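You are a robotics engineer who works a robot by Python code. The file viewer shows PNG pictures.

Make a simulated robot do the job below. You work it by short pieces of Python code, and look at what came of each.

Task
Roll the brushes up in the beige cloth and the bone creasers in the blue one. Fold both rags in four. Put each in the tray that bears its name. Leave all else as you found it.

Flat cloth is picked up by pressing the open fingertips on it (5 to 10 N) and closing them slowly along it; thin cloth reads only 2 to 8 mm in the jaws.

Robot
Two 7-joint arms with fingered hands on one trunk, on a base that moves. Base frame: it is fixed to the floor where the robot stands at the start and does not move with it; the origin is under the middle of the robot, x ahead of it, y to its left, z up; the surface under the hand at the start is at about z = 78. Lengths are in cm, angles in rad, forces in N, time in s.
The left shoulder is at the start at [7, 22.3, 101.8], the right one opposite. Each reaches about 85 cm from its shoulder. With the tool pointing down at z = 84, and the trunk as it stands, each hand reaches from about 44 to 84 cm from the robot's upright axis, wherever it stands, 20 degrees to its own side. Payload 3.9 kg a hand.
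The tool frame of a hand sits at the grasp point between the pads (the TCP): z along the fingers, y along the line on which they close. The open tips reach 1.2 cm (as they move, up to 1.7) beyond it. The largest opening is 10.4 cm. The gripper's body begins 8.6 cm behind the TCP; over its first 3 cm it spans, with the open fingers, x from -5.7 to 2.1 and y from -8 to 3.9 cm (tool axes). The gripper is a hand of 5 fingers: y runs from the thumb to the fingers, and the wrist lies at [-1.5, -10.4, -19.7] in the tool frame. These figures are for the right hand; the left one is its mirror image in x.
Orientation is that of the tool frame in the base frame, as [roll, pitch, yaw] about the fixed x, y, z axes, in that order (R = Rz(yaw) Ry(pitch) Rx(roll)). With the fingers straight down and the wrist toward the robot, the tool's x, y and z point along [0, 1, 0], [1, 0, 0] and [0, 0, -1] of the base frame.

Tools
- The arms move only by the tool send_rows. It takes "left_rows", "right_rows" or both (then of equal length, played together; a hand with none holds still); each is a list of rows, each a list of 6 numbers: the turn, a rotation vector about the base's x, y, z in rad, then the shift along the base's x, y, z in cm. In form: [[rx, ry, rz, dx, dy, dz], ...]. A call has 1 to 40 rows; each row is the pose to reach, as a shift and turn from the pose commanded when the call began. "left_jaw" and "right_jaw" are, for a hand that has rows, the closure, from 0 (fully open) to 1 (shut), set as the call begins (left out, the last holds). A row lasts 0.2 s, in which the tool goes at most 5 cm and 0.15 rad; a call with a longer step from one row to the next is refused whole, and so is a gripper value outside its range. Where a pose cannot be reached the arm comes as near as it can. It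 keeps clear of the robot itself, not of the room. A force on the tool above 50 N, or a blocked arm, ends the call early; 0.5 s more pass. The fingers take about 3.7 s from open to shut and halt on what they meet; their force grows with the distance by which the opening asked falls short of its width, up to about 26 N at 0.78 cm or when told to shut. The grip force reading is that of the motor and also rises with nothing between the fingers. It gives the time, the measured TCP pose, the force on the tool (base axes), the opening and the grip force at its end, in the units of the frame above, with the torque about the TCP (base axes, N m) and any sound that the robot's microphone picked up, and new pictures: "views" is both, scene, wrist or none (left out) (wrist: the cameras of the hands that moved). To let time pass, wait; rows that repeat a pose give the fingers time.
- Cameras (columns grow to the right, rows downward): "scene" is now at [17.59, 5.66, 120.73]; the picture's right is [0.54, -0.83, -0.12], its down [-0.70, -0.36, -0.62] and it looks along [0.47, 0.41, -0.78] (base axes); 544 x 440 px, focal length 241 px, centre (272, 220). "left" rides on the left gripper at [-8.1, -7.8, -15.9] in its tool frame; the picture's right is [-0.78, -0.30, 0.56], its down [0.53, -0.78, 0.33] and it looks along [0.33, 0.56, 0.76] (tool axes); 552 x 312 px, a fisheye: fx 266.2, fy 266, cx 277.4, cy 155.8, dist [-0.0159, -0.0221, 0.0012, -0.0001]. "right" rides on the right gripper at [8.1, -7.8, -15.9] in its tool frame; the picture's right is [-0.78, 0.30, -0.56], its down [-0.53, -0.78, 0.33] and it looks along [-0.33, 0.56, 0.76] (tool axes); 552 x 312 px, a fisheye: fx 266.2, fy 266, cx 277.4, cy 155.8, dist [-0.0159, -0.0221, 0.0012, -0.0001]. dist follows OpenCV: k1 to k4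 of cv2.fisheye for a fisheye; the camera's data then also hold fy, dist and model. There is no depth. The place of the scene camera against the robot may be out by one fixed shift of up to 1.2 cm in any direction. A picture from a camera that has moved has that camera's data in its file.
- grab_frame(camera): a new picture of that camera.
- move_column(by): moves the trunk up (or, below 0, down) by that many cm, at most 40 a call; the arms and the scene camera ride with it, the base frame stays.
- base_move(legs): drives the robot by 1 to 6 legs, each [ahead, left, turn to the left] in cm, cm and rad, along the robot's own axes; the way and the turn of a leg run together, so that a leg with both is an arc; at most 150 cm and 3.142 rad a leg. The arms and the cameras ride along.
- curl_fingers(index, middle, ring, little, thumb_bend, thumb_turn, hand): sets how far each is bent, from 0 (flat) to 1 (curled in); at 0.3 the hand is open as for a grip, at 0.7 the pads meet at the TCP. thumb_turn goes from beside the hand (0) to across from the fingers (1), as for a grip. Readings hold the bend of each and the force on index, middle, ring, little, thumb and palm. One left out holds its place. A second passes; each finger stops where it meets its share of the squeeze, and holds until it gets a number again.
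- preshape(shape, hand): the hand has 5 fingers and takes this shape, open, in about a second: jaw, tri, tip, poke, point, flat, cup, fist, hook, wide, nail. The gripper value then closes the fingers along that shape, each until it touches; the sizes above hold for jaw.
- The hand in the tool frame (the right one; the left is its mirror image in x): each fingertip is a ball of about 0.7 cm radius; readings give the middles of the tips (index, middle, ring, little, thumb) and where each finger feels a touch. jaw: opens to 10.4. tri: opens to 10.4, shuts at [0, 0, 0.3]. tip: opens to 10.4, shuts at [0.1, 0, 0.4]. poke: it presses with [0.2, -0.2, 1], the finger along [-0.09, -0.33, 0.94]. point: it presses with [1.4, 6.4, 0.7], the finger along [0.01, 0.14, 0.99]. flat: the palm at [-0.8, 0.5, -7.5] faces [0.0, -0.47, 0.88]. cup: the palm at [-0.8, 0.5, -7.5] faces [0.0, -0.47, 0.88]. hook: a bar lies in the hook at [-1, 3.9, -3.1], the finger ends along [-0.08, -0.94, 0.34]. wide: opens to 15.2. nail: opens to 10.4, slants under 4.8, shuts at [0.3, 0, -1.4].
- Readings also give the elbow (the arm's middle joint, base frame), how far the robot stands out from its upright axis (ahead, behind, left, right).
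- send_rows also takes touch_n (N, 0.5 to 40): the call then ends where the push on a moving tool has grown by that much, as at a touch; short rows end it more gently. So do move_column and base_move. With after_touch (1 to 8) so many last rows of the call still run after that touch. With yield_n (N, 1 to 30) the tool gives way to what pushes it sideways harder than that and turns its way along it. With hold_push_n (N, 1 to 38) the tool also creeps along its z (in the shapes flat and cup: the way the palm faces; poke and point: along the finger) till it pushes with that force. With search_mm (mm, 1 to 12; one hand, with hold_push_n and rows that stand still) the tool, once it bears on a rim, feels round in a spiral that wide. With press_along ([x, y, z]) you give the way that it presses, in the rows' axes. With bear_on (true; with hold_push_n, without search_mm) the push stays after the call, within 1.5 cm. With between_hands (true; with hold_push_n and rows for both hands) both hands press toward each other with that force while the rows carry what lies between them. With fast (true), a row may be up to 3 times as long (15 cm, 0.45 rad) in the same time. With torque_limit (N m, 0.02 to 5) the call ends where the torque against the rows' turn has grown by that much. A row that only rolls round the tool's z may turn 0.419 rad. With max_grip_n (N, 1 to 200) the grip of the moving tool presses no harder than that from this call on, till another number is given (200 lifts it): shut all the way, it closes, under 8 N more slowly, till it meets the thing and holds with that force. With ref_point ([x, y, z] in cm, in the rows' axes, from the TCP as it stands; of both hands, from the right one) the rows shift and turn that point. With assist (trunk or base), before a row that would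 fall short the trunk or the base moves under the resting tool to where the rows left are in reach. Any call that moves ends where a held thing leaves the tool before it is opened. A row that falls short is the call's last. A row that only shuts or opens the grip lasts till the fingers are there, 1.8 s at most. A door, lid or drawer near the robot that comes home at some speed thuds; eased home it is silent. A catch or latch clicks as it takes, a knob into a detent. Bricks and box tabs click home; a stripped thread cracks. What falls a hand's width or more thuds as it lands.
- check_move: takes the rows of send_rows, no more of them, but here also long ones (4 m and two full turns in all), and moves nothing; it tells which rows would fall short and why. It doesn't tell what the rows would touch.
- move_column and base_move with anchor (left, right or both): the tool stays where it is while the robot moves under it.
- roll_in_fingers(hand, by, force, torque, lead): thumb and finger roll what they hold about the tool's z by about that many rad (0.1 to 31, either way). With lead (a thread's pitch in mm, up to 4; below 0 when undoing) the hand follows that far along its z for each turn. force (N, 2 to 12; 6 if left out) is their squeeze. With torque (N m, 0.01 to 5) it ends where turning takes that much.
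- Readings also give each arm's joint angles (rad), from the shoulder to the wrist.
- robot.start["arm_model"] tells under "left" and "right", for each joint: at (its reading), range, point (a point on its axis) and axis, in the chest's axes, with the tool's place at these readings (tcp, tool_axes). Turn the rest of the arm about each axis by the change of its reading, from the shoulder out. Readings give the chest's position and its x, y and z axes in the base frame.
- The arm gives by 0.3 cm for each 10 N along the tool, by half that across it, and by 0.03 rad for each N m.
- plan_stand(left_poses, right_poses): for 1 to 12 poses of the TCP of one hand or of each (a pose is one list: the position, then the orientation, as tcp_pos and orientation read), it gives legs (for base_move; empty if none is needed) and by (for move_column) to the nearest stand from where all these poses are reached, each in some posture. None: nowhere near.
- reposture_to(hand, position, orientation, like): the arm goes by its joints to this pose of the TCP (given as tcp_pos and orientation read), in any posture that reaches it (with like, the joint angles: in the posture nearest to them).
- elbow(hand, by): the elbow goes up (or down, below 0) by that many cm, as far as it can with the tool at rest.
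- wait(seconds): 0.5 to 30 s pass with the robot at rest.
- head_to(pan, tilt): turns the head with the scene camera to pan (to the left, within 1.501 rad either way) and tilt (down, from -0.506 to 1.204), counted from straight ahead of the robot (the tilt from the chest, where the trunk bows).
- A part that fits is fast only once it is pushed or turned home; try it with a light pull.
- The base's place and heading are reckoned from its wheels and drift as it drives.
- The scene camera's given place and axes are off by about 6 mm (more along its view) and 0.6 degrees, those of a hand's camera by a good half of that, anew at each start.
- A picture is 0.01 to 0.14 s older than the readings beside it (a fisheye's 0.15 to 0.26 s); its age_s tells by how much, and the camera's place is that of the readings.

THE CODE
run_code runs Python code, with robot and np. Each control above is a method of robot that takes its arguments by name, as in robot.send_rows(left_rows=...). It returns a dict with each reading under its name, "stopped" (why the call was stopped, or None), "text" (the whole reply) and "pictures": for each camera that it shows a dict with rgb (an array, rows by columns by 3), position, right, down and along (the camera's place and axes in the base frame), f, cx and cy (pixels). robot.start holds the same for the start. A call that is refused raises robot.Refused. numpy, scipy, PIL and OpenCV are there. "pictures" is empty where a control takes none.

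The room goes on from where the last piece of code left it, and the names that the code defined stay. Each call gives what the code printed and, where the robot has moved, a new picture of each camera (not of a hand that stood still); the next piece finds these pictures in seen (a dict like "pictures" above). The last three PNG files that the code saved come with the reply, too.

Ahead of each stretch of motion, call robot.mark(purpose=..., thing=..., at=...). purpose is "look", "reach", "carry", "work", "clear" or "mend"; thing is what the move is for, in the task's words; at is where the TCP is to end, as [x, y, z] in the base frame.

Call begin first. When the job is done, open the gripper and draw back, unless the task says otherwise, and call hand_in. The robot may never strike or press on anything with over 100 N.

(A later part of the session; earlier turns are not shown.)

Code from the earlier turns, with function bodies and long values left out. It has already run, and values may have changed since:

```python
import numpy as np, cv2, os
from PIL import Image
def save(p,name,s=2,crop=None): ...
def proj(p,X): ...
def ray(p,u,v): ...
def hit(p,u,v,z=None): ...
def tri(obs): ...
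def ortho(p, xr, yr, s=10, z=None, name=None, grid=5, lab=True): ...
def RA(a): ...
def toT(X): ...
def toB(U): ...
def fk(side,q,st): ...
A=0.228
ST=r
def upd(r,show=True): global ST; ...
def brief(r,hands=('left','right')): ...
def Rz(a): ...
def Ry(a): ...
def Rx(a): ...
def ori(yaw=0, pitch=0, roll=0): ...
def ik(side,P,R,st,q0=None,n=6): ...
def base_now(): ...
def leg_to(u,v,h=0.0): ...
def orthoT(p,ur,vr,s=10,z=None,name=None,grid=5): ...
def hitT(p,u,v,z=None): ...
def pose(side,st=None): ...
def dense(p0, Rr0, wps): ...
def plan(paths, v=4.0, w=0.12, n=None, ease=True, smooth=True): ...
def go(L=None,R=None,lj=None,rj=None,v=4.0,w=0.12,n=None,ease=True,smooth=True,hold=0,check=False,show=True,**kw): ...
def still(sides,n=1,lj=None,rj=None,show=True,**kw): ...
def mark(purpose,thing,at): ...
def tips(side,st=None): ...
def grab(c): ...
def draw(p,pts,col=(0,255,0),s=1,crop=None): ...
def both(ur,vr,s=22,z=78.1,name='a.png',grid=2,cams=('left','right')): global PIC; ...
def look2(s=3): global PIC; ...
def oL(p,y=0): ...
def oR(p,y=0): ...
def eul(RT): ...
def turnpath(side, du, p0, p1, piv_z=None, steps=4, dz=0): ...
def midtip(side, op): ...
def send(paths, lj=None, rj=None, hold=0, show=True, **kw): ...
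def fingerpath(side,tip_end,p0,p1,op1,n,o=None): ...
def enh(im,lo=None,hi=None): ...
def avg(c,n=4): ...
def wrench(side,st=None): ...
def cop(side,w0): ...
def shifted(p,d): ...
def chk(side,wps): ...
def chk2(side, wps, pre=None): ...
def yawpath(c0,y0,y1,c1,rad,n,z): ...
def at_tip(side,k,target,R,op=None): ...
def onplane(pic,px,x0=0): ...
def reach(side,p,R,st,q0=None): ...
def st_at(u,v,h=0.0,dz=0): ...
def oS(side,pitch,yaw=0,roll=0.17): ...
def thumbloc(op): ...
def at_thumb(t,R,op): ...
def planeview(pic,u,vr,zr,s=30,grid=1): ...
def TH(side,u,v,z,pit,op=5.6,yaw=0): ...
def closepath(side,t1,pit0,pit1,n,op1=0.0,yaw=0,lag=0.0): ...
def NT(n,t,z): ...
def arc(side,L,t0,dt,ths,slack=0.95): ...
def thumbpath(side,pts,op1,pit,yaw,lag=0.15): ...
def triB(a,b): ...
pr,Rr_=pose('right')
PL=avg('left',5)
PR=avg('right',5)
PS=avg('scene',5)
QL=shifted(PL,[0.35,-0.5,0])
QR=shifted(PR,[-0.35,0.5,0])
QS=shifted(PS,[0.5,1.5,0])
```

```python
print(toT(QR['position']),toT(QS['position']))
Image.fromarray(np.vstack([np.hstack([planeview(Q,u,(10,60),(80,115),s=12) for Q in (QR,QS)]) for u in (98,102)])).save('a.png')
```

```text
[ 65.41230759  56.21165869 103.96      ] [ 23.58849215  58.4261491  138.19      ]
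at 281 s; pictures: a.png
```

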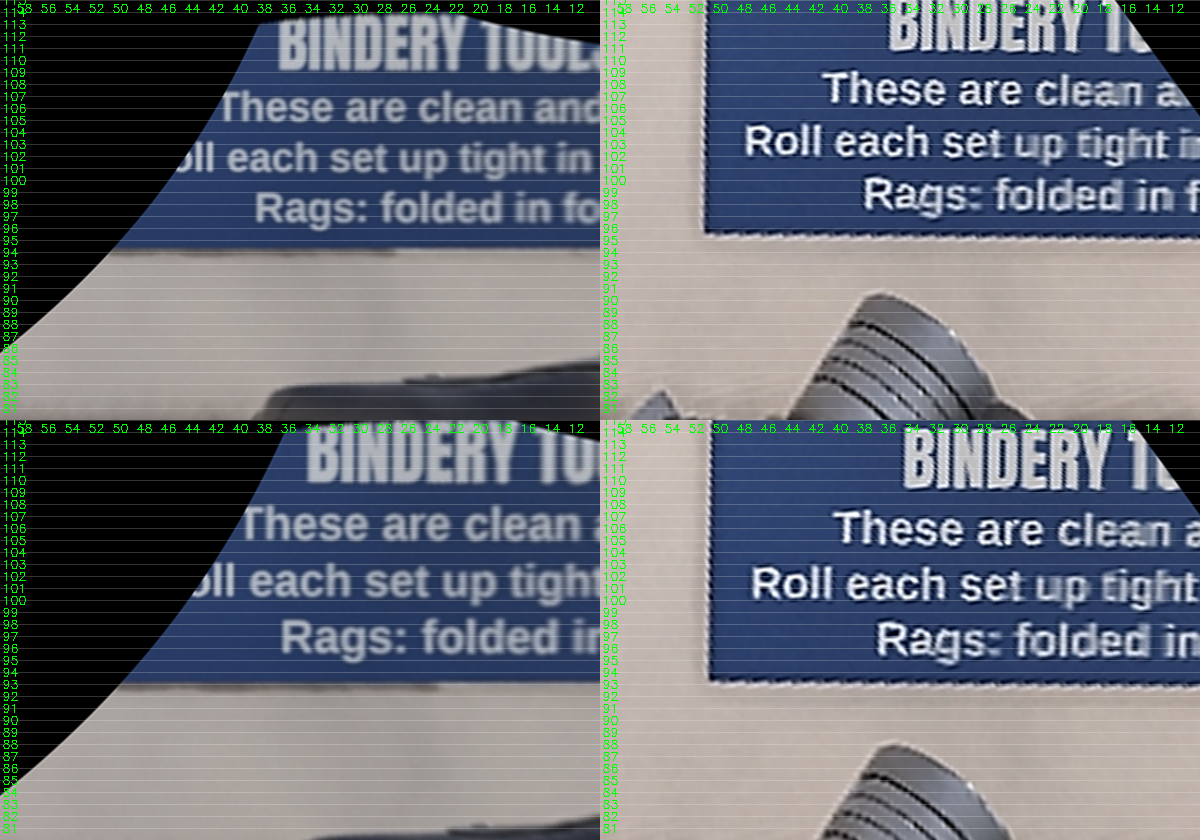

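```python
for px in ((200,397),(230,410),(260,424),(290,437),(170,385),(210,385)):
    print(px,[ (hitT(PS,*px,z=z)[:2]-base_now()[0]).round(1) for z in (110,77,15)])
save(PS,'s.png',3,(100,320,400,440))
```

```text
(200, 397) [array([8.8, 9.8]), array([ 8.2, 18.2]), array([ 7. , 34.1])]
(230, 410) [array([8.8, 6.7]), array([ 8.1, 11.5]), array([ 6.8, 20.5])]
(260, 424) [array([8.7, 3.7]), array([7.9, 5.1]), array([6.3, 7.6])]
(290, 437) [array([8.6, 0.9]), array([ 7.8, -0.9]), array([ 6.1, -4.5])]
(170, 385) [array([ 8.8, 13. ]), array([ 8.2, 25.2]), array([ 6.9, 48.2])]
(210, 385) [array([10. ,  9.3]), array([10.7, 17.2]), array([11.9, 32. ])]
at 281 s; pictures: s.png
```

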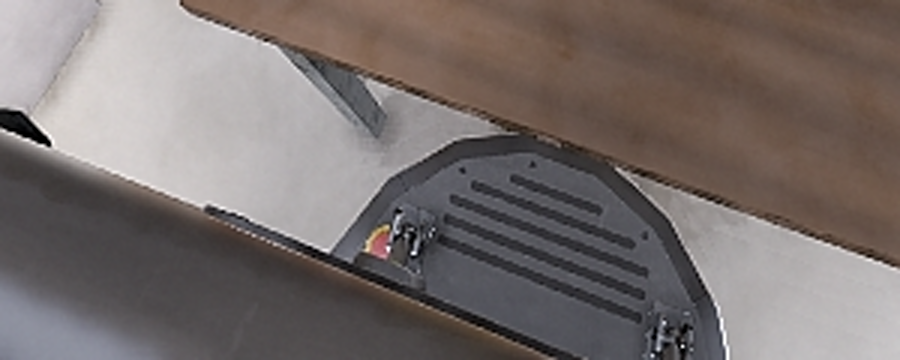

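```python
chk2('left',[((88,75,90),ori(0.05,-0.1,0)),((93.8,75,84),ori(0.05,0,0)),((93.8,75,79.8),ori(0.05,0,0))])
print(robot.plan_stand(left_poses=[list(toB(np.array([93.8,75,79.8])))+list(eul(ori(0.05,0,0)))])['text'])
print(robot.start['chest position'],robot.start['chest axes'],ST['chest position'],ST['trunk travel left (down, up)'])
st=dict(ST); 
C0=np.array(robot.start['chest axes']).T; c0=np.array(robot.start['chest position'])
def st_low(u,v,f=1.0):
    # trunk between the raised posture (f=0) and the start posture (f=1)
    st=dict(ST); Rz_=RA(A); hi=np.array([-2.1,0,119.08]); 
    pitch0=np.arcsin(-C0[2,0]); pit=0.03+(pitch0-0.03)*f
    st['chest axes']=(Rz_@Ry(pit)).T.tolist(); st['chest position']=(toB(np.array([u,v,0.]))+Rz_@(hi+(c0-hi)*f)).tolist(); return st
for bu in (14.7,17):
  for f in (0.6,0.8,1.0):
    print(bu,f,reach('left',(93.8,75,79.8),ori(0.05,0,0),st_low(bu,57.3,f)))
```

```text
left hand would fall short: row 2, 3 (row 2: the arm is stretched; short by 4.9 cm and 0.052 rad; the last pose is in reach with the trunk moved by -25.0 cm; with assist the robot looks for a place from which the rows are in reach)
left fingertips at the last pose, as now bent (base frame): [[76.7, 94.3, 79.5], [76.2, 96.0, 79.5], [75.8, 97.6, 79.9], [75.6, 99.1, 81.1], [72.3, 93.7, 79.6]]
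legs: [[22.5, 0.0, 0.0]]
by: 0.0
[3.26, 0.24, 102.59] [[0.9771, -0.0005, -0.2126], [0.0, 1.0, -0.0023], [0.2126, 0.0022, 0.9771]] [-0.35, 58.69, 118.99] [-30.4, 8.7]
14.7 0.6 (np.float64(1.12), array([ 1.5 , -0.03, -0.35,  0.14,  0.23, -0.83,  0.18]), np.float64(0.1), array([ 52.,  78., 104.]))
14.7 0.8 (np.float64(0.04), array([ 1.59,  0.06, -1.11,  0.28,  0.92, -0.92,  0.3 ]), np.float64(0.25), array([ 53.,  80., 101.]))
14.7 1.0 (np.float64(0.0), array([ 1.65,  0.19, -1.18,  0.55,  0.93, -1.04,  0.44]), np.float64(0.52), array([54., 84., 98.]))
17 0.6 (np.float64(0.01), array([ 1.47,  0.15, -1.15,  0.48,  0.87, -0.92,  0.42]), np.float64(0.44), array([ 54.,  83., 102.]))
17 0.8 (np.float64(0.0), array([ 1.53,  0.25, -1.18,  0.68,  0.88, -1.03,  0.52]), np.float64(0.65), array([55., 86., 99.]))
17 1.0 (np.float64(0.0), array([ 1.61,  0.31, -1.22,  0.82,  0.92, -1.11,  0.58]), np.float64(0.71), array([55., 88., 97.]))
at 281 s; pictures: scene
```

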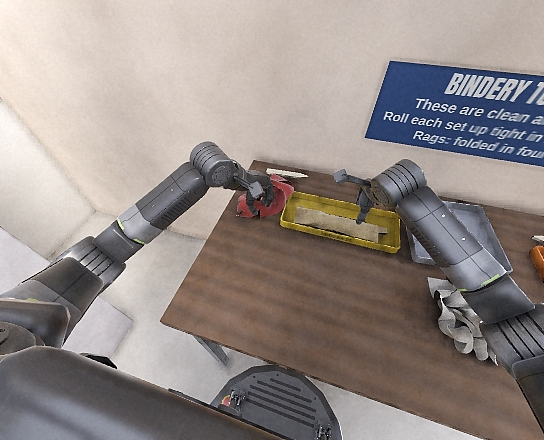

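```python
st=st_low(14.7,57.3,1.15)
print(reach('right',pose('right')[0],pose('right')[1],st)); print(reach('left',pose('left')[0],pose('left')[1],st))
print(reach('left',(93.8,75,79.8),ori(0.05,0,0),st))
```

```text
(np.float64(0.0), array([ 2.02,  0.57, -1.57,  1.79,  1.16, -1.4 ,  1.26]), np.float64(0.61), array([ 51.,  19., 105.]))
(np.float64(0.02), array([ 1.94,  1.04, -1.45,  2.05,  1.39, -1.2 ,  0.69]), np.float64(0.46), array([ 41., 107., 102.]))
(np.float64(0.0), array([ 1.7 ,  0.24, -1.21,  0.66,  0.95, -1.11,  0.49]), np.float64(0.63), array([55., 86., 97.]))
at 281 s; pictures: none, as the robot has not moved
```

```python
mark('reach','bone creaser',(93.8,75,79.8))
r=robot.move_column(by=-19,anchor='both'); upd(r); print(r['text'][:300])
chk2('left',[((88,75,90),ori(0.05,-0.1,0)),((93.8,75,84),ori(0.05,0,0)),((93.8,75,79.6),ori(0.05,0,0))])
```

```text
t 284.3 stopped: None
  left T [66.11 75.82 88.05] F [0.1 0.1 0.1] open 2.77 gf 0.0 ff [0.1, 0.0, 0.1, 0.0, 0.1, 0.0] q [ 1.24  0.64 -0.39  2.09  1.06 -1.89  0.48] elb [47. 98. 84.]
  right T [72.87 48.98 87.89] F [ 0.5 -0.2 -0.2] open 5.25 gf 0.0 ff [0.0, 0.0, 0.1, 0.0, 0.1, 0.1] q [ 1.44  0.29 -0.7   1.83  0.61 -1.99  0.86] elb [53. 27. 87.]
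time_s: 284.3
left_tcp_pos: [47.26, 88.8, 88.05]
left_orientation: [3.14, 0.051, 1.394]
left_force: [0.1, 0.1, 0.1]
left_wrist_torque: [-0.01, 0.0, -0.01]
left_opening: 2.77
left_grip_force: 0.0
left_shape: jaw
left_bend: [0.59, 0.58, 0.58, 0.59, 0.6, 1.0]
left_finger forces: [0.1, 0.0, 0.1, 0.0, 0.
every row is in reach
left fingertips at the last pose, as now bent (base frame): [[76.7, 94.3, 79.2], [76.3, 96.0, 79.2], [75.8, 97.6, 79.6], [75.6, 99.1, 80.8], [72.3, 93.7, 79.3]]
at 284 s; pictures: scene
```

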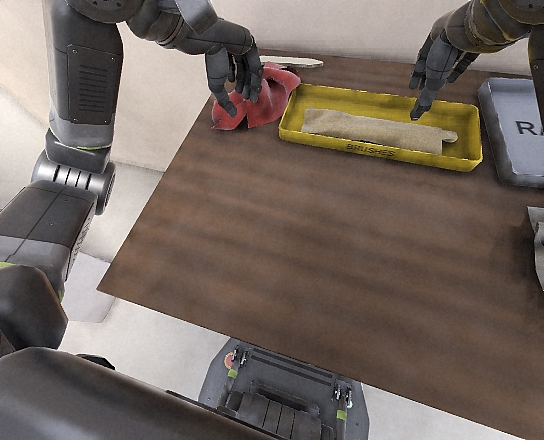

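```python
r=robot.preshape(shape='nail',hand='left'); upd(r,False)
RN=ori(0.05,0,0)
go(L=[(np.array([80,75.5,90.5]),ori(-0.2,-0.15,0)),(np.array([91.5,75.3,88.5]),ori(0.0,-0.1,0)),(np.array([93.6,75.2,84.5]),RN)],lj=0.645,v=[3.5,3,2],max_grip_n=5)
print(np.array(ST['left_fingertips']).round(2)); print(tips('left').round(2))
PL=avg('left',4); QL=shifted(PL,[0.35,-0.5,0]); PS=avg('scene',4); QS=shifted(PS,[0.5,1.5,0])
Image.fromarray(np.hstack([orthoT(Q,(84,102),(62,88),28,z=78.7,grid=1) for Q in (QL,QS)])).save('a.png'); save(PL,'l.png',3)
```

```text
t 288.8 stopped: None
  left T [93.61 75.17 84.49] F [-0.1 -0.2  0. ] open 3.66 gf 0.1 ff [0.0, 0.1, 0.1, 0.0, 0.0, 0.0] q [ 1.68  0.21 -0.75  0.79  0.6  -1.37  0.39] elb [56. 85. 94.]
[[-0.22  2.54 -1.41]
 [ 0.94 -0.46 -4.76]
 [ 2.47 -0.7  -5.51]
 [ 3.61 -0.83 -6.1 ]
 [-0.2  -2.73 -1.48]]
[[96.16 75.08 85.9 ]
 [93.11 76.07 89.25]
 [92.79 77.58 90.01]
 [92.6  78.72 90.6 ]
 [90.9  74.82 85.97]]
at 289 s; pictures: scene, left, a.png, l.png
```

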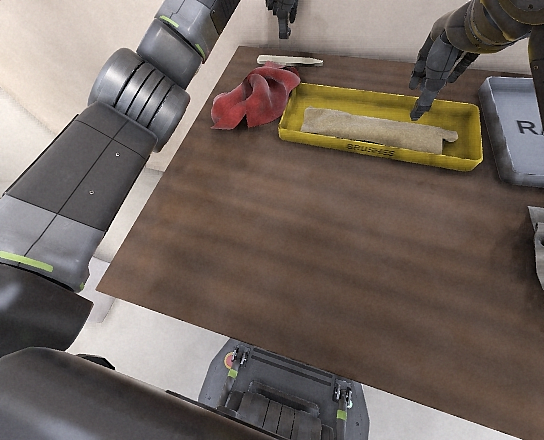

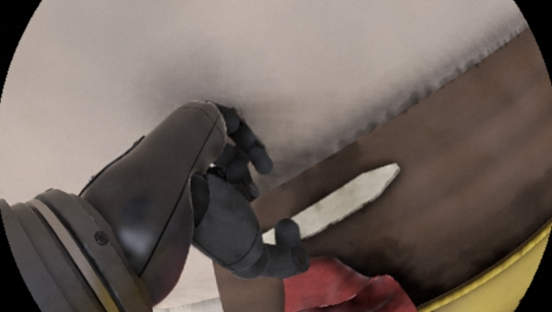

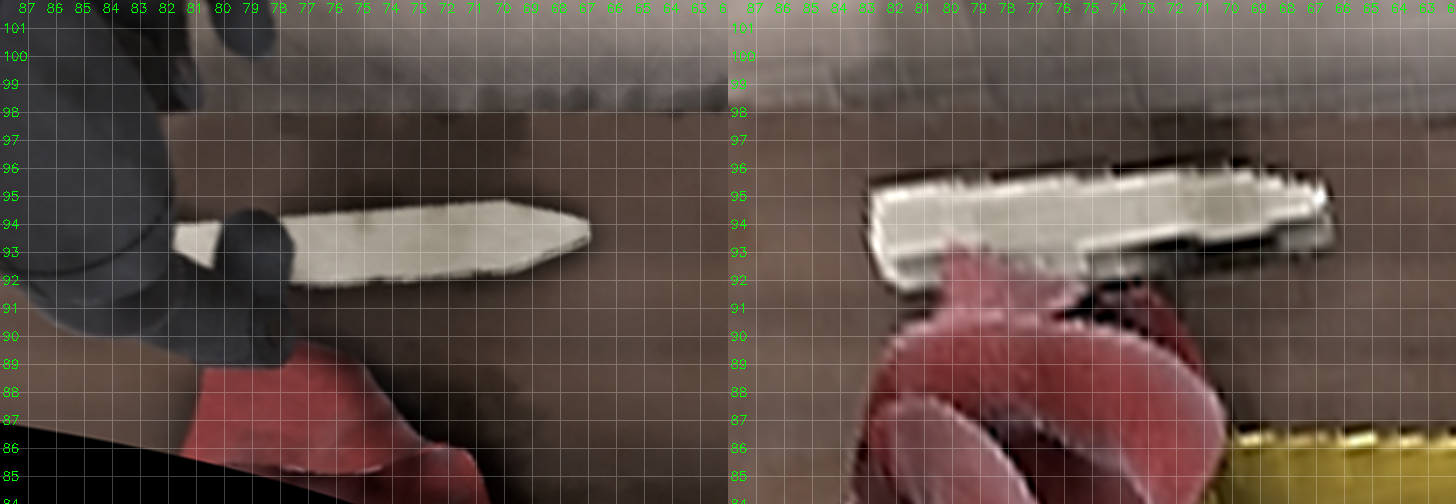

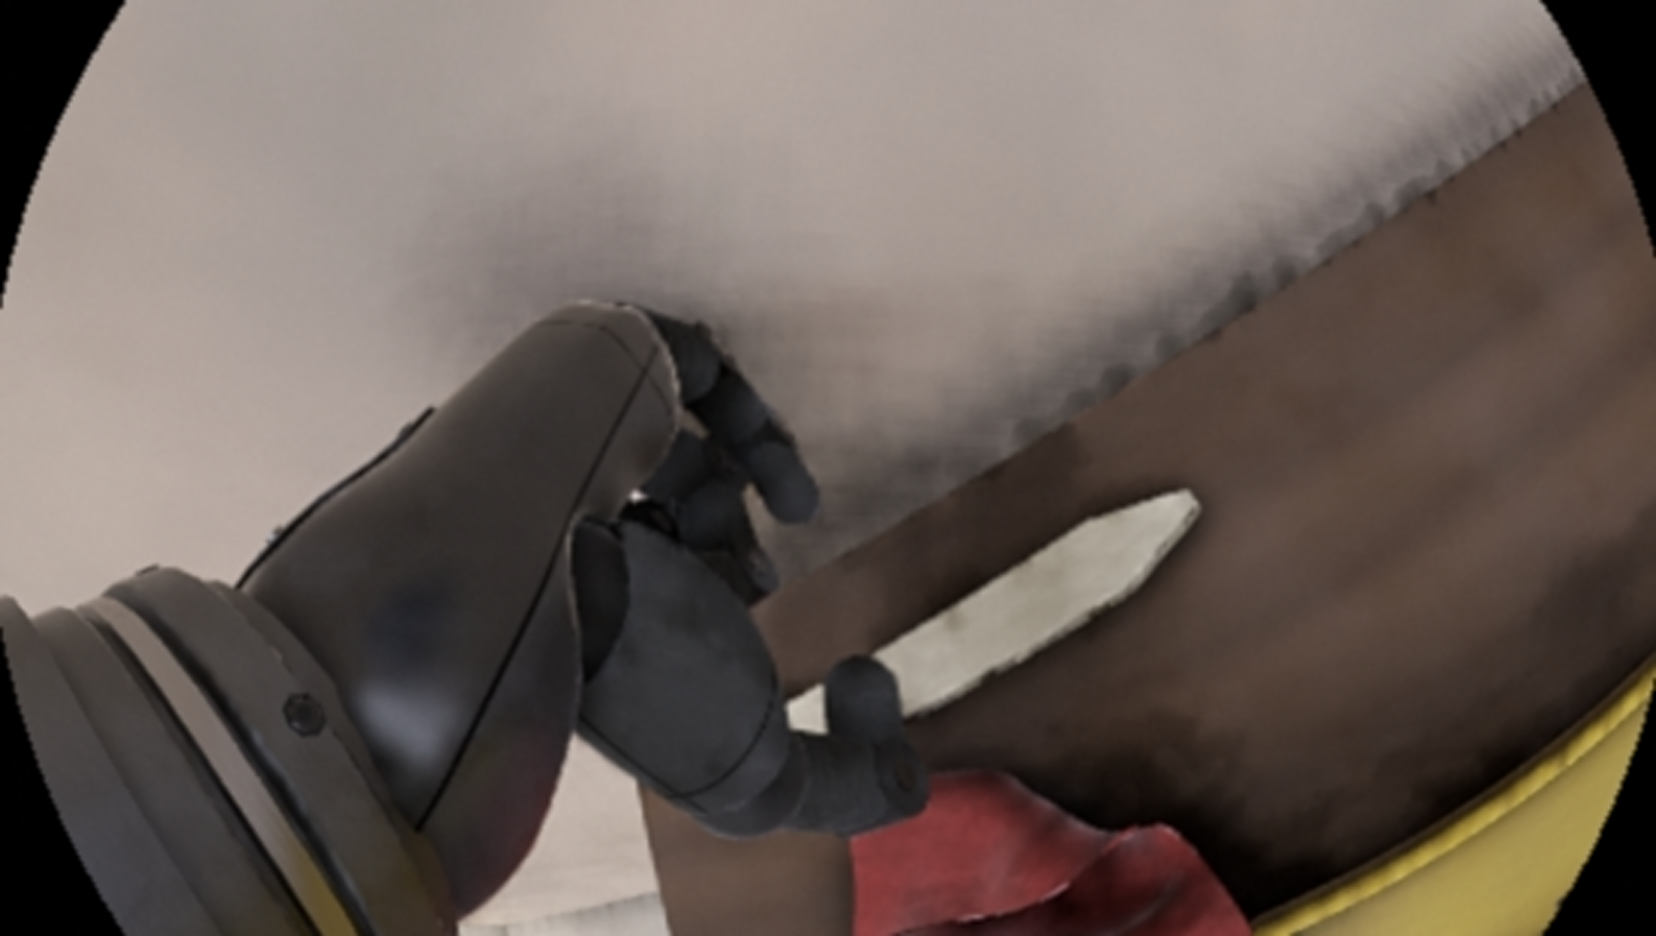

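```python
RN=ori(0.06,0,0)
go(L=[(np.array([93.35,75.6,80]),RN),(np.array([93.35,75.6,77.9]),RN)],v=[1.8,0.8])
print(tips('left').round(2))
r=still(['left'],4,hold_push_n=3)
print(tips('left').round(2))
PL=avg('left',3); save(PL,'l.png',4,(200,100,460,300))
```

```text
t 290.5 stopped: None
  left T [93.32 75.64 77.92] F [ 0.2 -0.   0.2] open 3.66 gf 0.1 ff [0.0, 0.0, 0.0, 0.1, 0.1, 0.1] q [ 1.56  0.24 -0.78  0.86  0.59 -1.29  0.43] elb [55. 86. 90.]
[[95.87 75.56 79.33]
 [92.82 76.54 82.68]
 [92.5  78.06 83.44]
 [92.31 79.19 84.03]
 [90.61 75.29 79.4 ]]
t 291.7 stopped: None
  left T [93.32 75.62 77.46] F [ 0.2 -0.1  0.1] open 3.66 gf 0.0 ff [0.0, 0.0, 0.1, 0.1, 0.0, 0.0] q [ 1.55  0.24 -0.78  0.86  0.59 -1.28  0.44] elb [55. 86. 90.]
[[95.87 75.54 78.87]
 [92.82 76.53 82.22]
 [92.5  78.04 82.98]
 [92.31 79.17 83.57]
 [90.61 75.28 78.94]]
at 292 s; pictures: scene, left, l.png
```

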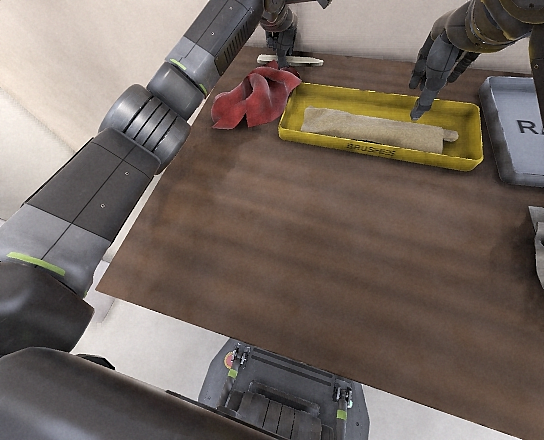

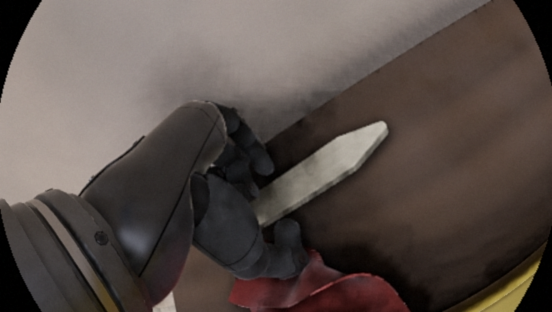

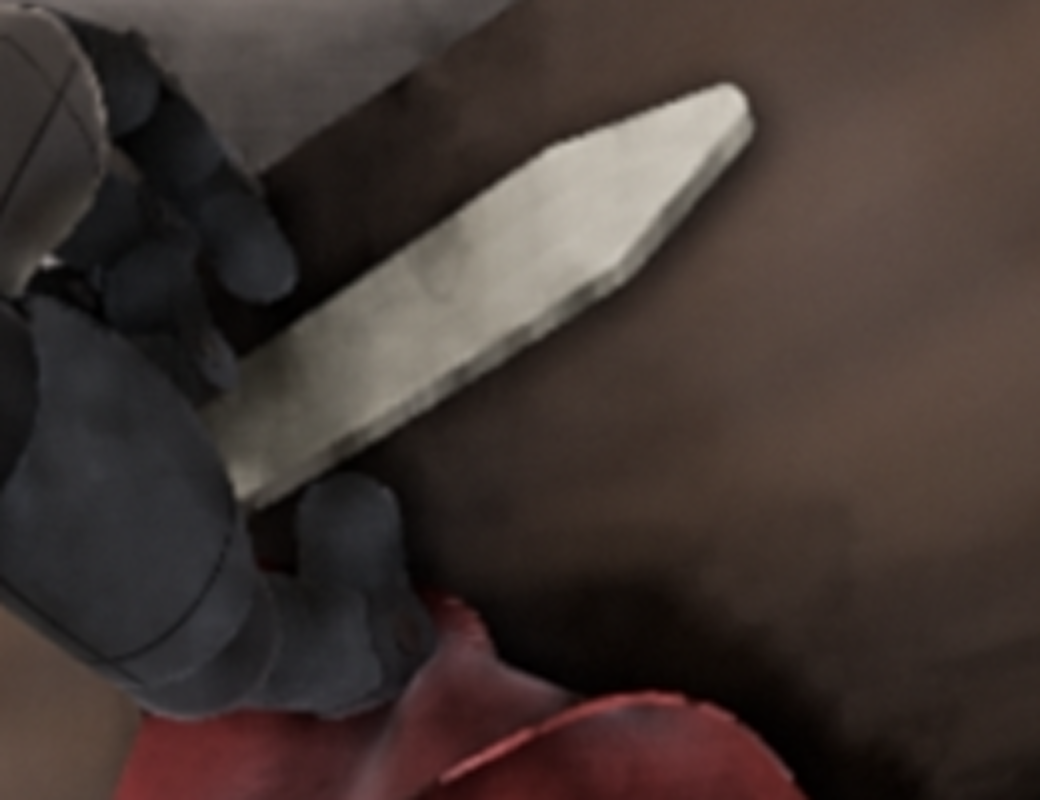

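```python
r=still(['left'],4,hold_push_n=3)
r=still(['left'],4,lj=1,hold_push_n=3,max_grip_n=5)
print(tips('left').round(2))
PL=avg('left',3); save(PL,'l.png',4,(200,100,460,300))
```

```text
t 293.0 stopped: None
  left T [93.4  75.64 77.26] F [-0.5  0.5  3.6] open 3.66 gf 0.2 ff [2.8, 0.0, 0.0, 0.0, 0.6, 0.0] q [ 1.55  0.24 -0.78  0.85  0.58 -1.27  0.43] elb [55. 86. 90.]
t 295.1 stopped: None
  left T [93.39 75.64 77.25] F [0.1 0.4 3.2] open 1.98 gf 5.2 ff [7.3, 0.1, 0.0, 0.0, 5.7, 0.0] q [ 1.55  0.24 -0.78  0.85  0.58 -1.27  0.43] elb [55. 86. 90.]
[[95.17 75.42 78.65]
 [92.92 76.49 82.73]
 [92.54 78.11 83.47]
 [92.41 79.2  84.04]
 [91.69 75.22 78.74]]
at 295 s; pictures: scene, left, l.png
```

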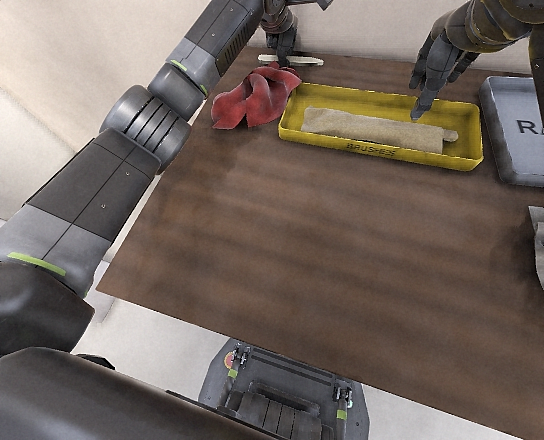

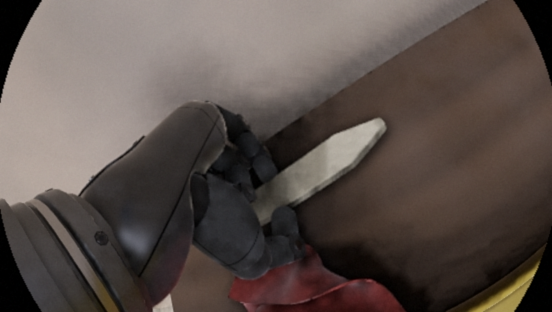

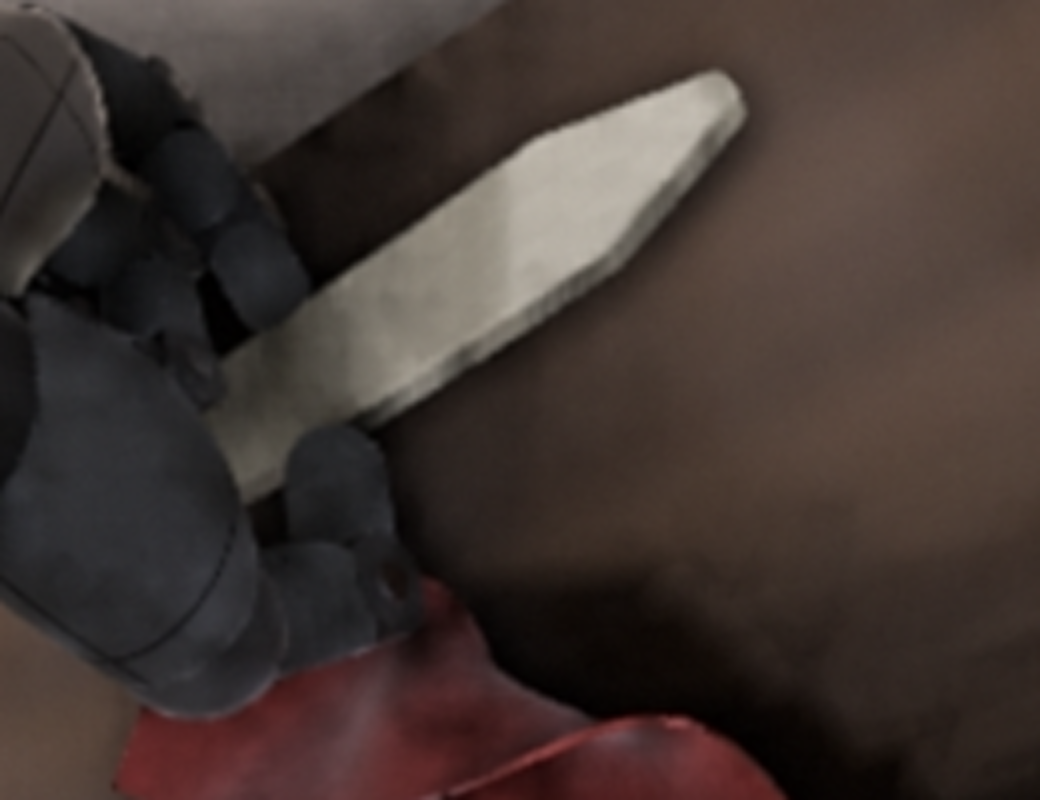

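```python
mark('carry','bone creaser',(46,-7,78))
pl,Rl=pose('left')
go(L=[(pl+[0,0,3.2],Rl)],n=4,ease=False)
PL=avg('left',3); save(PL,'l.png',4,(200,100,460,300))
```

```text
t 296.4 stopped: None
  left T [93.33 75.62 80.19] F [ 0.1  0.4 -0.4] open 1.88 gf 5.2 ff [5.6, 0.0, 0.0, 0.0, 5.6, 0.1] q [ 1.59  0.24 -0.77  0.85  0.59 -1.32  0.42] elb [55. 86. 91.]
at 296 s; pictures: scene, left, l.png
```

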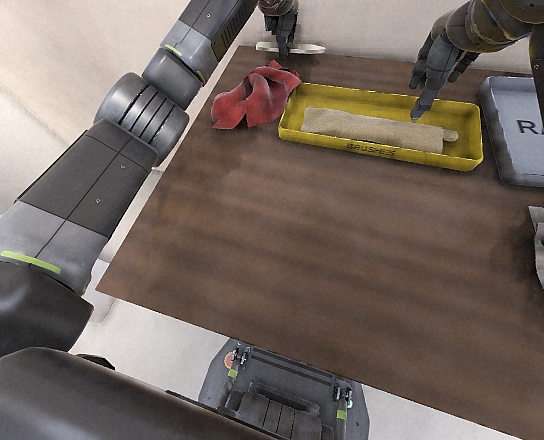

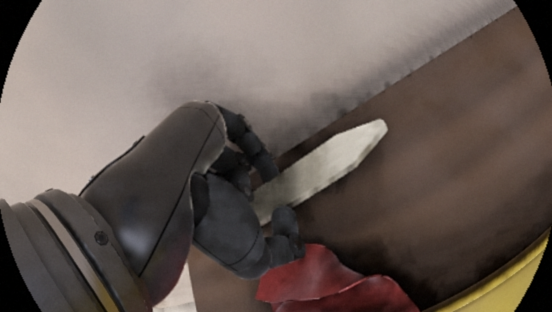

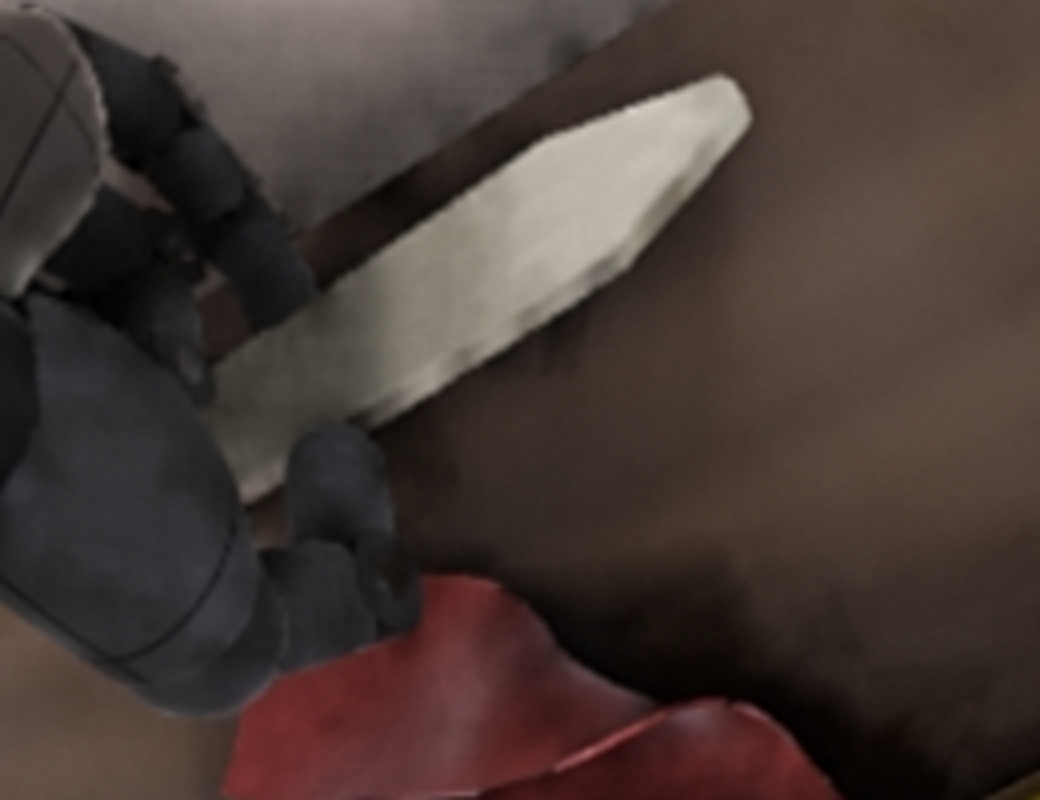

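```python
go(L=[(np.array([93.0,75.5,85.5]),RN),(np.array([87,75.5,88.5]),RN),(np.array([72,76,89]),ori(-0.15,0,0))],v=[2,3,3.5])
r=robot.move_column(by=19,anchor='both'); upd(r)
if ST['left_grip_force']>3:
    r=robot.base_move(legs=[leg_to(17,8)]); upd(r); print(base_now())
```

```text
t 299.5 stopped: None
  left T [71.98 76.06 89.  ] F [ 0.1 -0.  -0.3] open 1.88 gf 5.1 ff [5.5, 0.1, 0.0, 0.0, 5.6, 0.0] q [ 1.48  0.68 -0.7   1.92  0.96 -1.8   0.7 ] elb [49. 99. 90.]
t 302.8 stopped: None
  left T [72.   76.08 88.93] F [ 0.1 -0.1 -0.7] open 1.88 gf 4.7 ff [5.7, 0.1, 0.0, 0.0, 5.5, 0.1] q [ 0.94  0.66 -0.92  1.64  0.7  -1.25  0.63] elb [ 39.  98. 103.]
  right T [72.95 49.   87.61] F [ 0.1 -0.2  0. ] open 5.25 gf 0.1 ff [0.1, 0.1, 0.0, 0.1, 0.0, 0.0] q [ 0.93  0.34 -0.91  1.52  0.43 -1.4   0.84] elb [ 42.  26. 100.]
t 306.2 stopped: None
  left T [74.4  26.23 89.06] F [ 0.2 -0.1 -0.4] open 1.88 gf 5.2 ff [5.6, 0.0, 0.0, 0.1, 5.5, 0.1] q [ 0.94  0.66 -0.92  1.64  0.7  -1.25  0.63] elb [ 41.  48. 103.]
  right T [75.61 -0.86 87.78] F [ 0.6 -0.2  0.1] open 5.25 gf 0.0 ff [0.0, 0.0, 0.1, 0.0, 0.0, 0.0] q [ 0.93  0.34 -0.91  1.52  0.43 -1.41  0.84] elb [ 45. -25. 100.]
(array([17.6934261 ,  6.83771693]), 0.009999999999999981)
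at 306 s; pictures: scene, right, left
```

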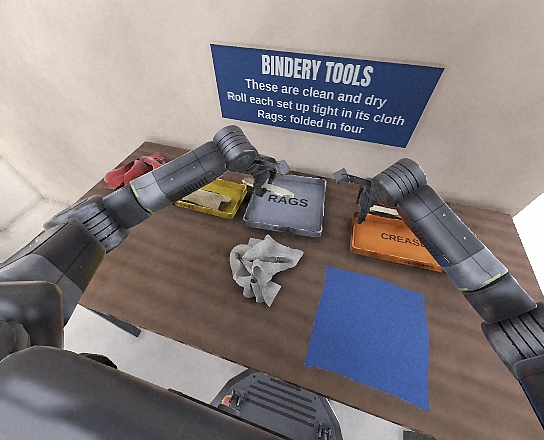

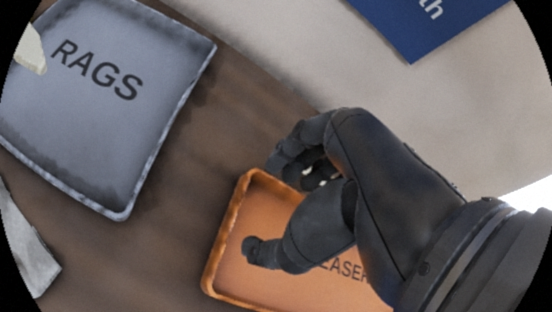

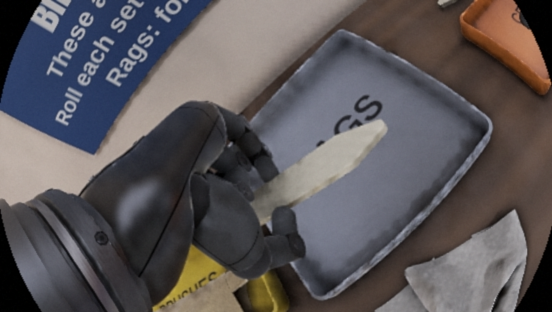

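```python
mark('reach','bone creaser',(88,-10,78))
r=robot.preshape(shape='nail',hand='right'); upd(r,False)
go(R=[(np.array([82,-6,88.5]),ori(0,-0.05,0)),(np.array([87.5,-10.5,86.5]),ori(0,0,0))],rj=0.66,v=[2,1.5],max_grip_n=5)
print(np.array(ST['right_fingertips']).round(2))
PR=avg('right',4); QR=shifted(PR,[-0.35,0.5,0]); PS=avg('scene',4); QS=shifted(PS,[0.5,1.5,0]);PL=avg('left',4); QL=shifted(PL,[0.35,-0.5,0])
Image.fromarray(np.vstack([np.hstack([orthoT(Q,(78,98),(-22,4),22,z=z,grid=1) for Q in (QR,QS,QL)]) for z in (78.8,80.9)])).save('a.png'); save(PR,'r.png',3)
```

```text
t 309.8 stopped: None
  right T [ 87.54 -10.52  86.54] F [ 0.4 -0.5 -0.1] open 3.5 gf 0.0 ff [0.0, 0.0, 0.0, 0.0, 0.0, 0.1] q [ 1.11  0.27 -0.84  0.88  0.57 -1.08  0.46] elb [ 48. -23. 105.]
[[ 0.19  2.44 -1.3 ]
 [-0.85 -0.3  -4.7 ]
 [-2.46 -0.67 -5.54]
 [-3.64 -0.85 -6.11]
 [ 0.06 -2.56 -1.48]]
at 310 s; pictures: scene, right, a.png, r.png
```

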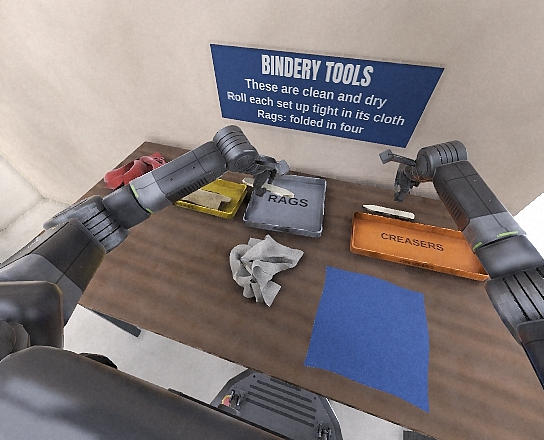

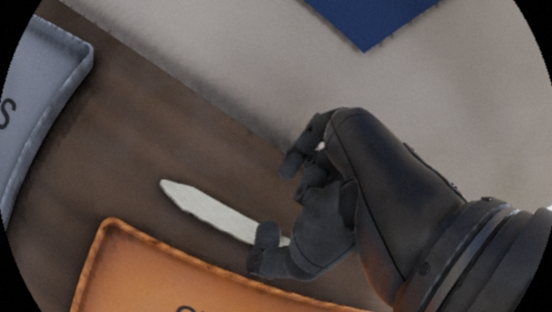

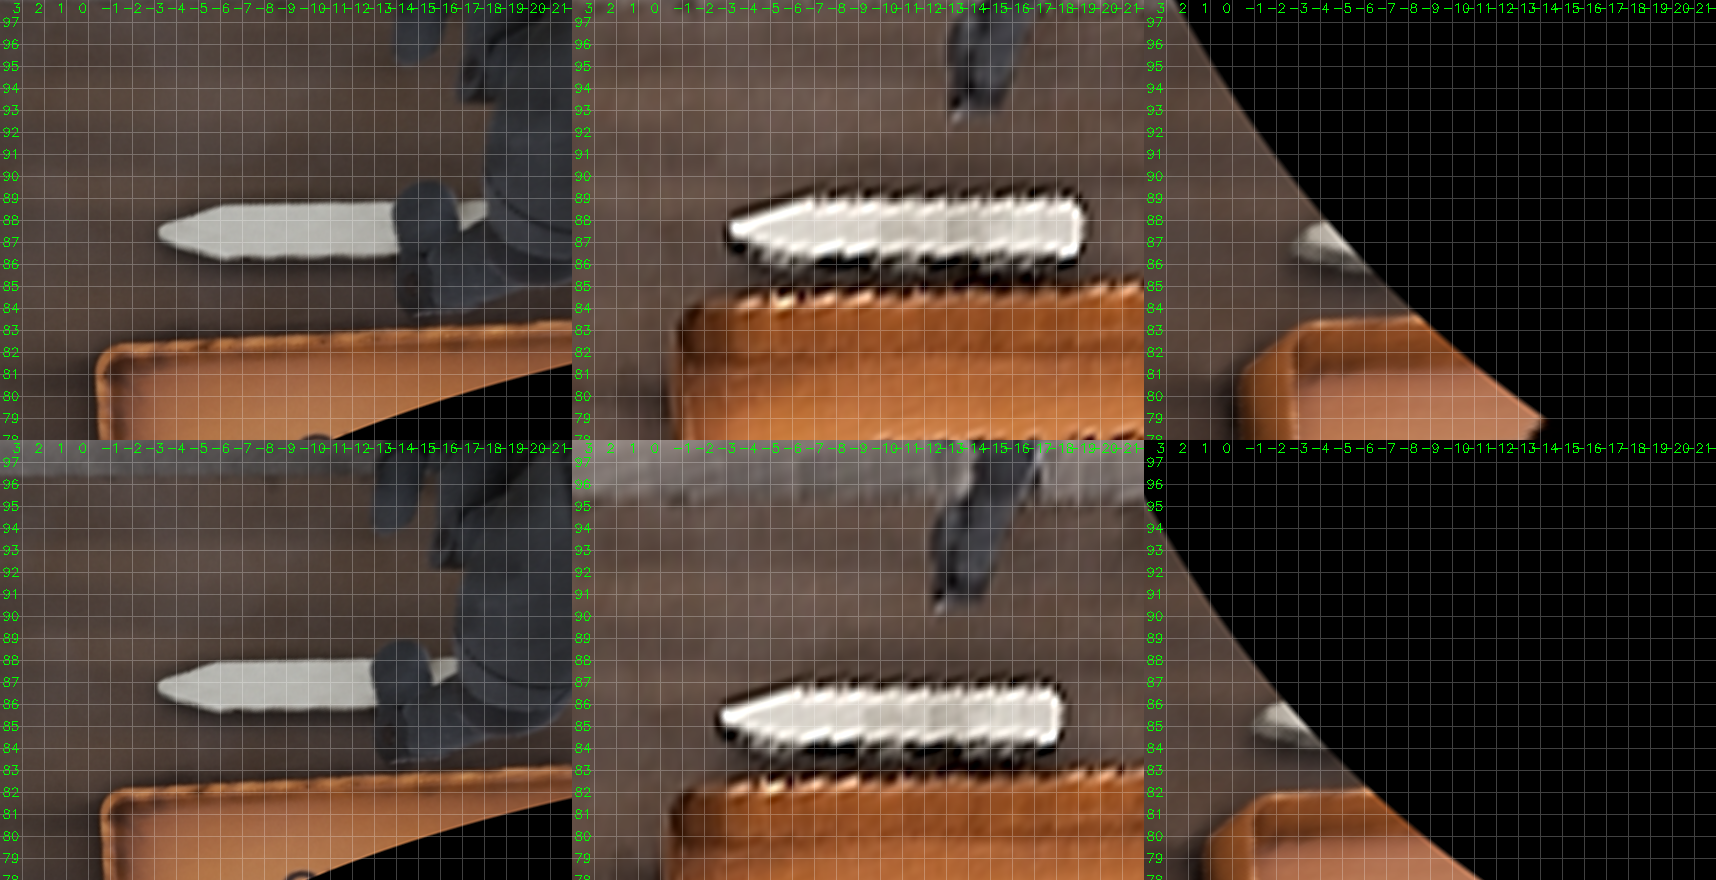

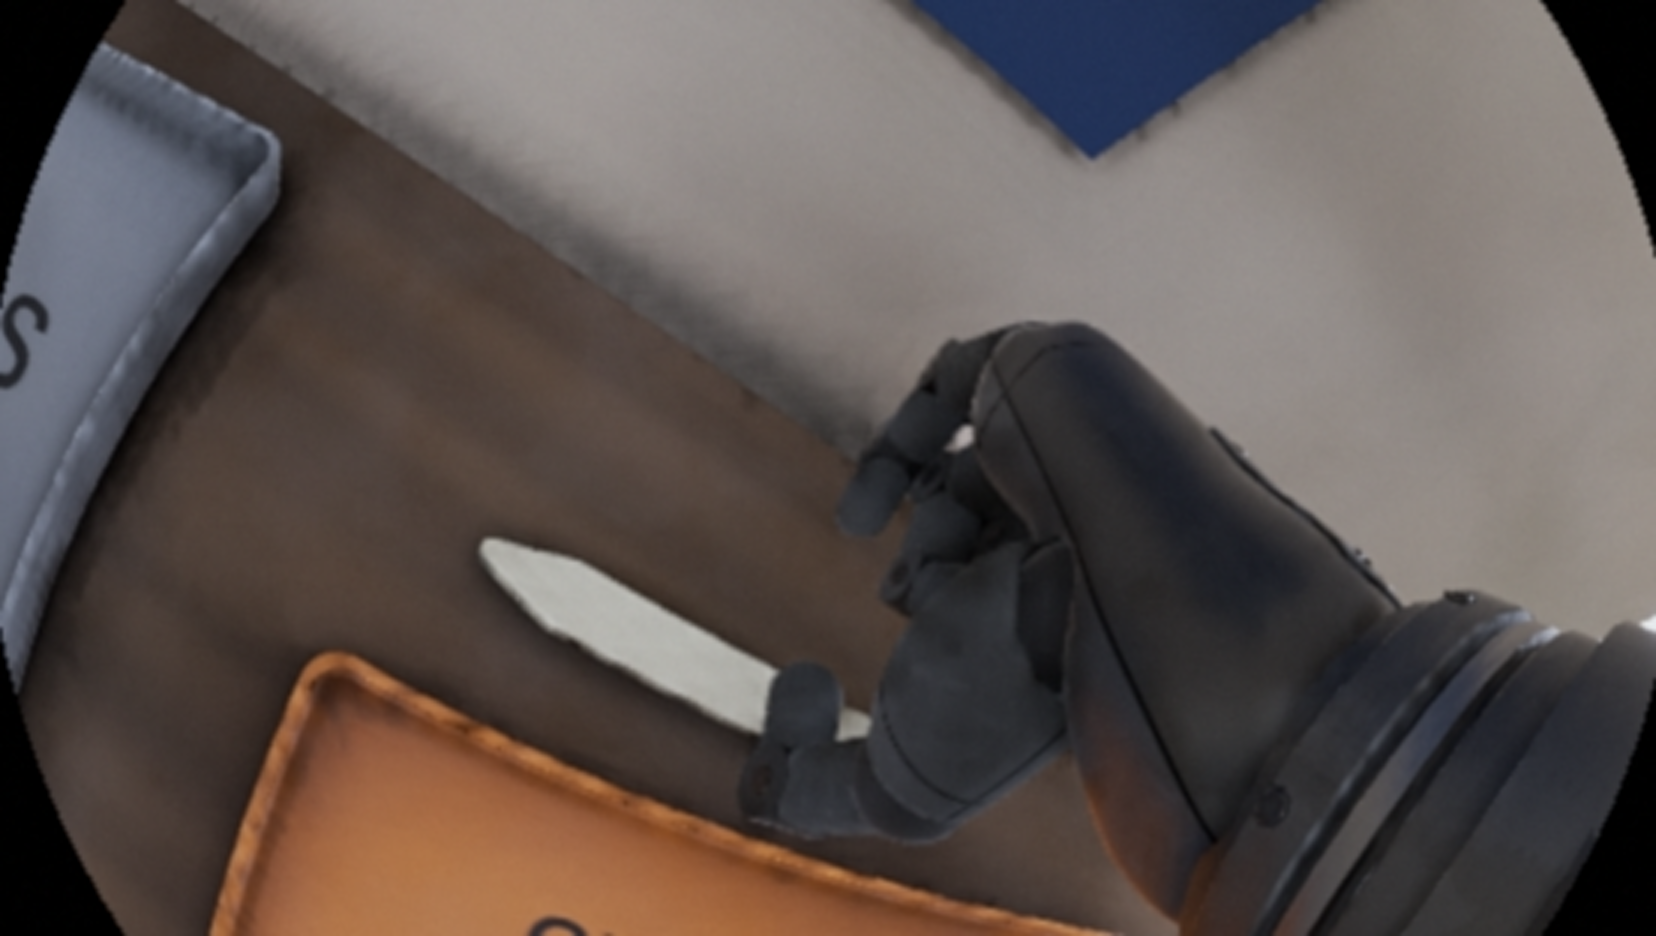

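```python
RN2=ori(0.01,0,0)
go(R=[(np.array([88.1,-11.5,81.0]),RN2)],rj=0.70,v=1.8)
go(R=[(np.array([88.0,-11.6,77.2]),RN2)],v=0.6,touch_n=2.5)
print(tips('right').round(2))
PR=avg('right',3); save(PR,'r.png',4,(100,100,360,312))
```

```text
t 311.2 stopped: None
  right T [ 88.1  -11.52  80.96] F [ 0.6 -0.6 -0.1] open 3.14 gf 0.0 ff [0.0, 0.1, 0.0, 0.0, 0.0, 0.1] q [ 1.08  0.22 -0.83  0.7   0.57 -0.91  0.39] elb [ 48. -21. 104.]
t 313.3 stopped: stopped in row 8 (right hand): the force on the tool changed by as much as was asked; the commanded pose now lies on the row's line, as far along as the tool got
  right T [ 88.02 -11.55  78.2 ] F [ 0.2 -0.4 -0.2] open 3.14 gf 0.1 ff [0.1, 0.1, 0.1, 0.1, 0.1, 0.0] q [ 1.07  0.18 -0.83  0.59  0.57 -0.82  0.35] elb [ 48. -20. 103.]
[[ 90.34 -11.38  79.57]
 [ 87.74 -12.42  82.9 ]
 [ 87.39 -14.03  83.74]
 [ 87.23 -15.11  84.36]
 [ 85.68 -11.4   79.7 ]]
at 313 s; pictures: scene, right, r.png
```

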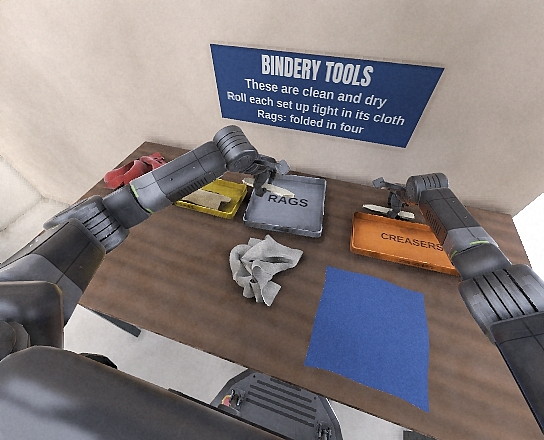

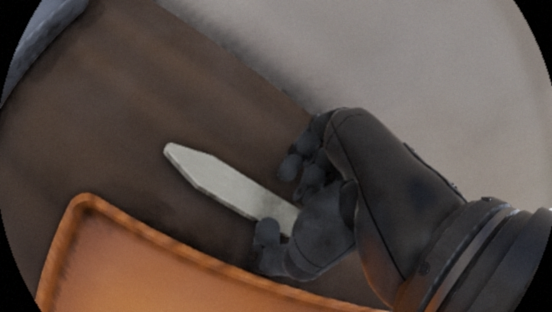

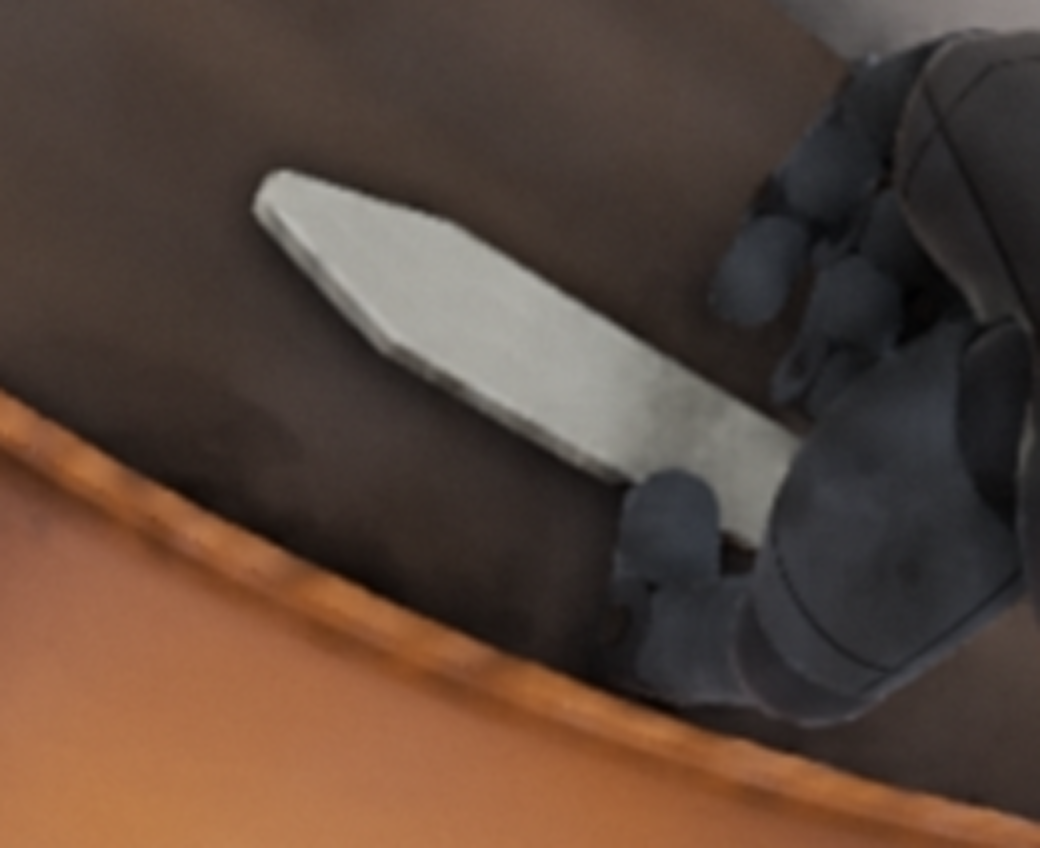

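```python
go(R=[(np.array([88.0,-11.6,77.55]),RN2)],v=0.4,ease=False)
r=still(['right'],4,hold_push_n=3)
print(tips('right').round(2))
if tips('right')[[0,4],2].max()<78.95:
    r=still(['right'],4,rj=1,hold_push_n=3,max_grip_n=5)
    print(tips('right').round(2))
PR=avg('right',3); save(PR,'r.png',4,(100,100,360,312))
```

```text
t 313.9 stopped: None
  right T [ 88.07 -11.53  78.03] F [-1.6 -0.2  7. ] open 3.2 gf 0.0 ff [0.0, 0.0, 0.1, 0.0, 7.6, 0.0] q [ 1.07  0.18 -0.83  0.58  0.56 -0.8   0.35] elb [ 48. -20. 103.]
t 315.2 stopped: None
  right T [ 88.11 -11.53  78.16] F [1.1 0.3 4.5] open 3.17 gf 0.0 ff [0.0, 0.0, 0.1, 0.0, 4.8, 0.1] q [ 1.06  0.18 -0.83  0.59  0.56 -0.81  0.36] elb [ 48. -20. 103.]
[[ 90.42 -11.35  79.56]
 [ 87.78 -12.36  82.86]
 [ 87.42 -13.97  83.71]
 [ 87.25 -15.05  84.33]
 [ 85.79 -11.29  79.66]]
at 315 s; pictures: scene, r.png
```

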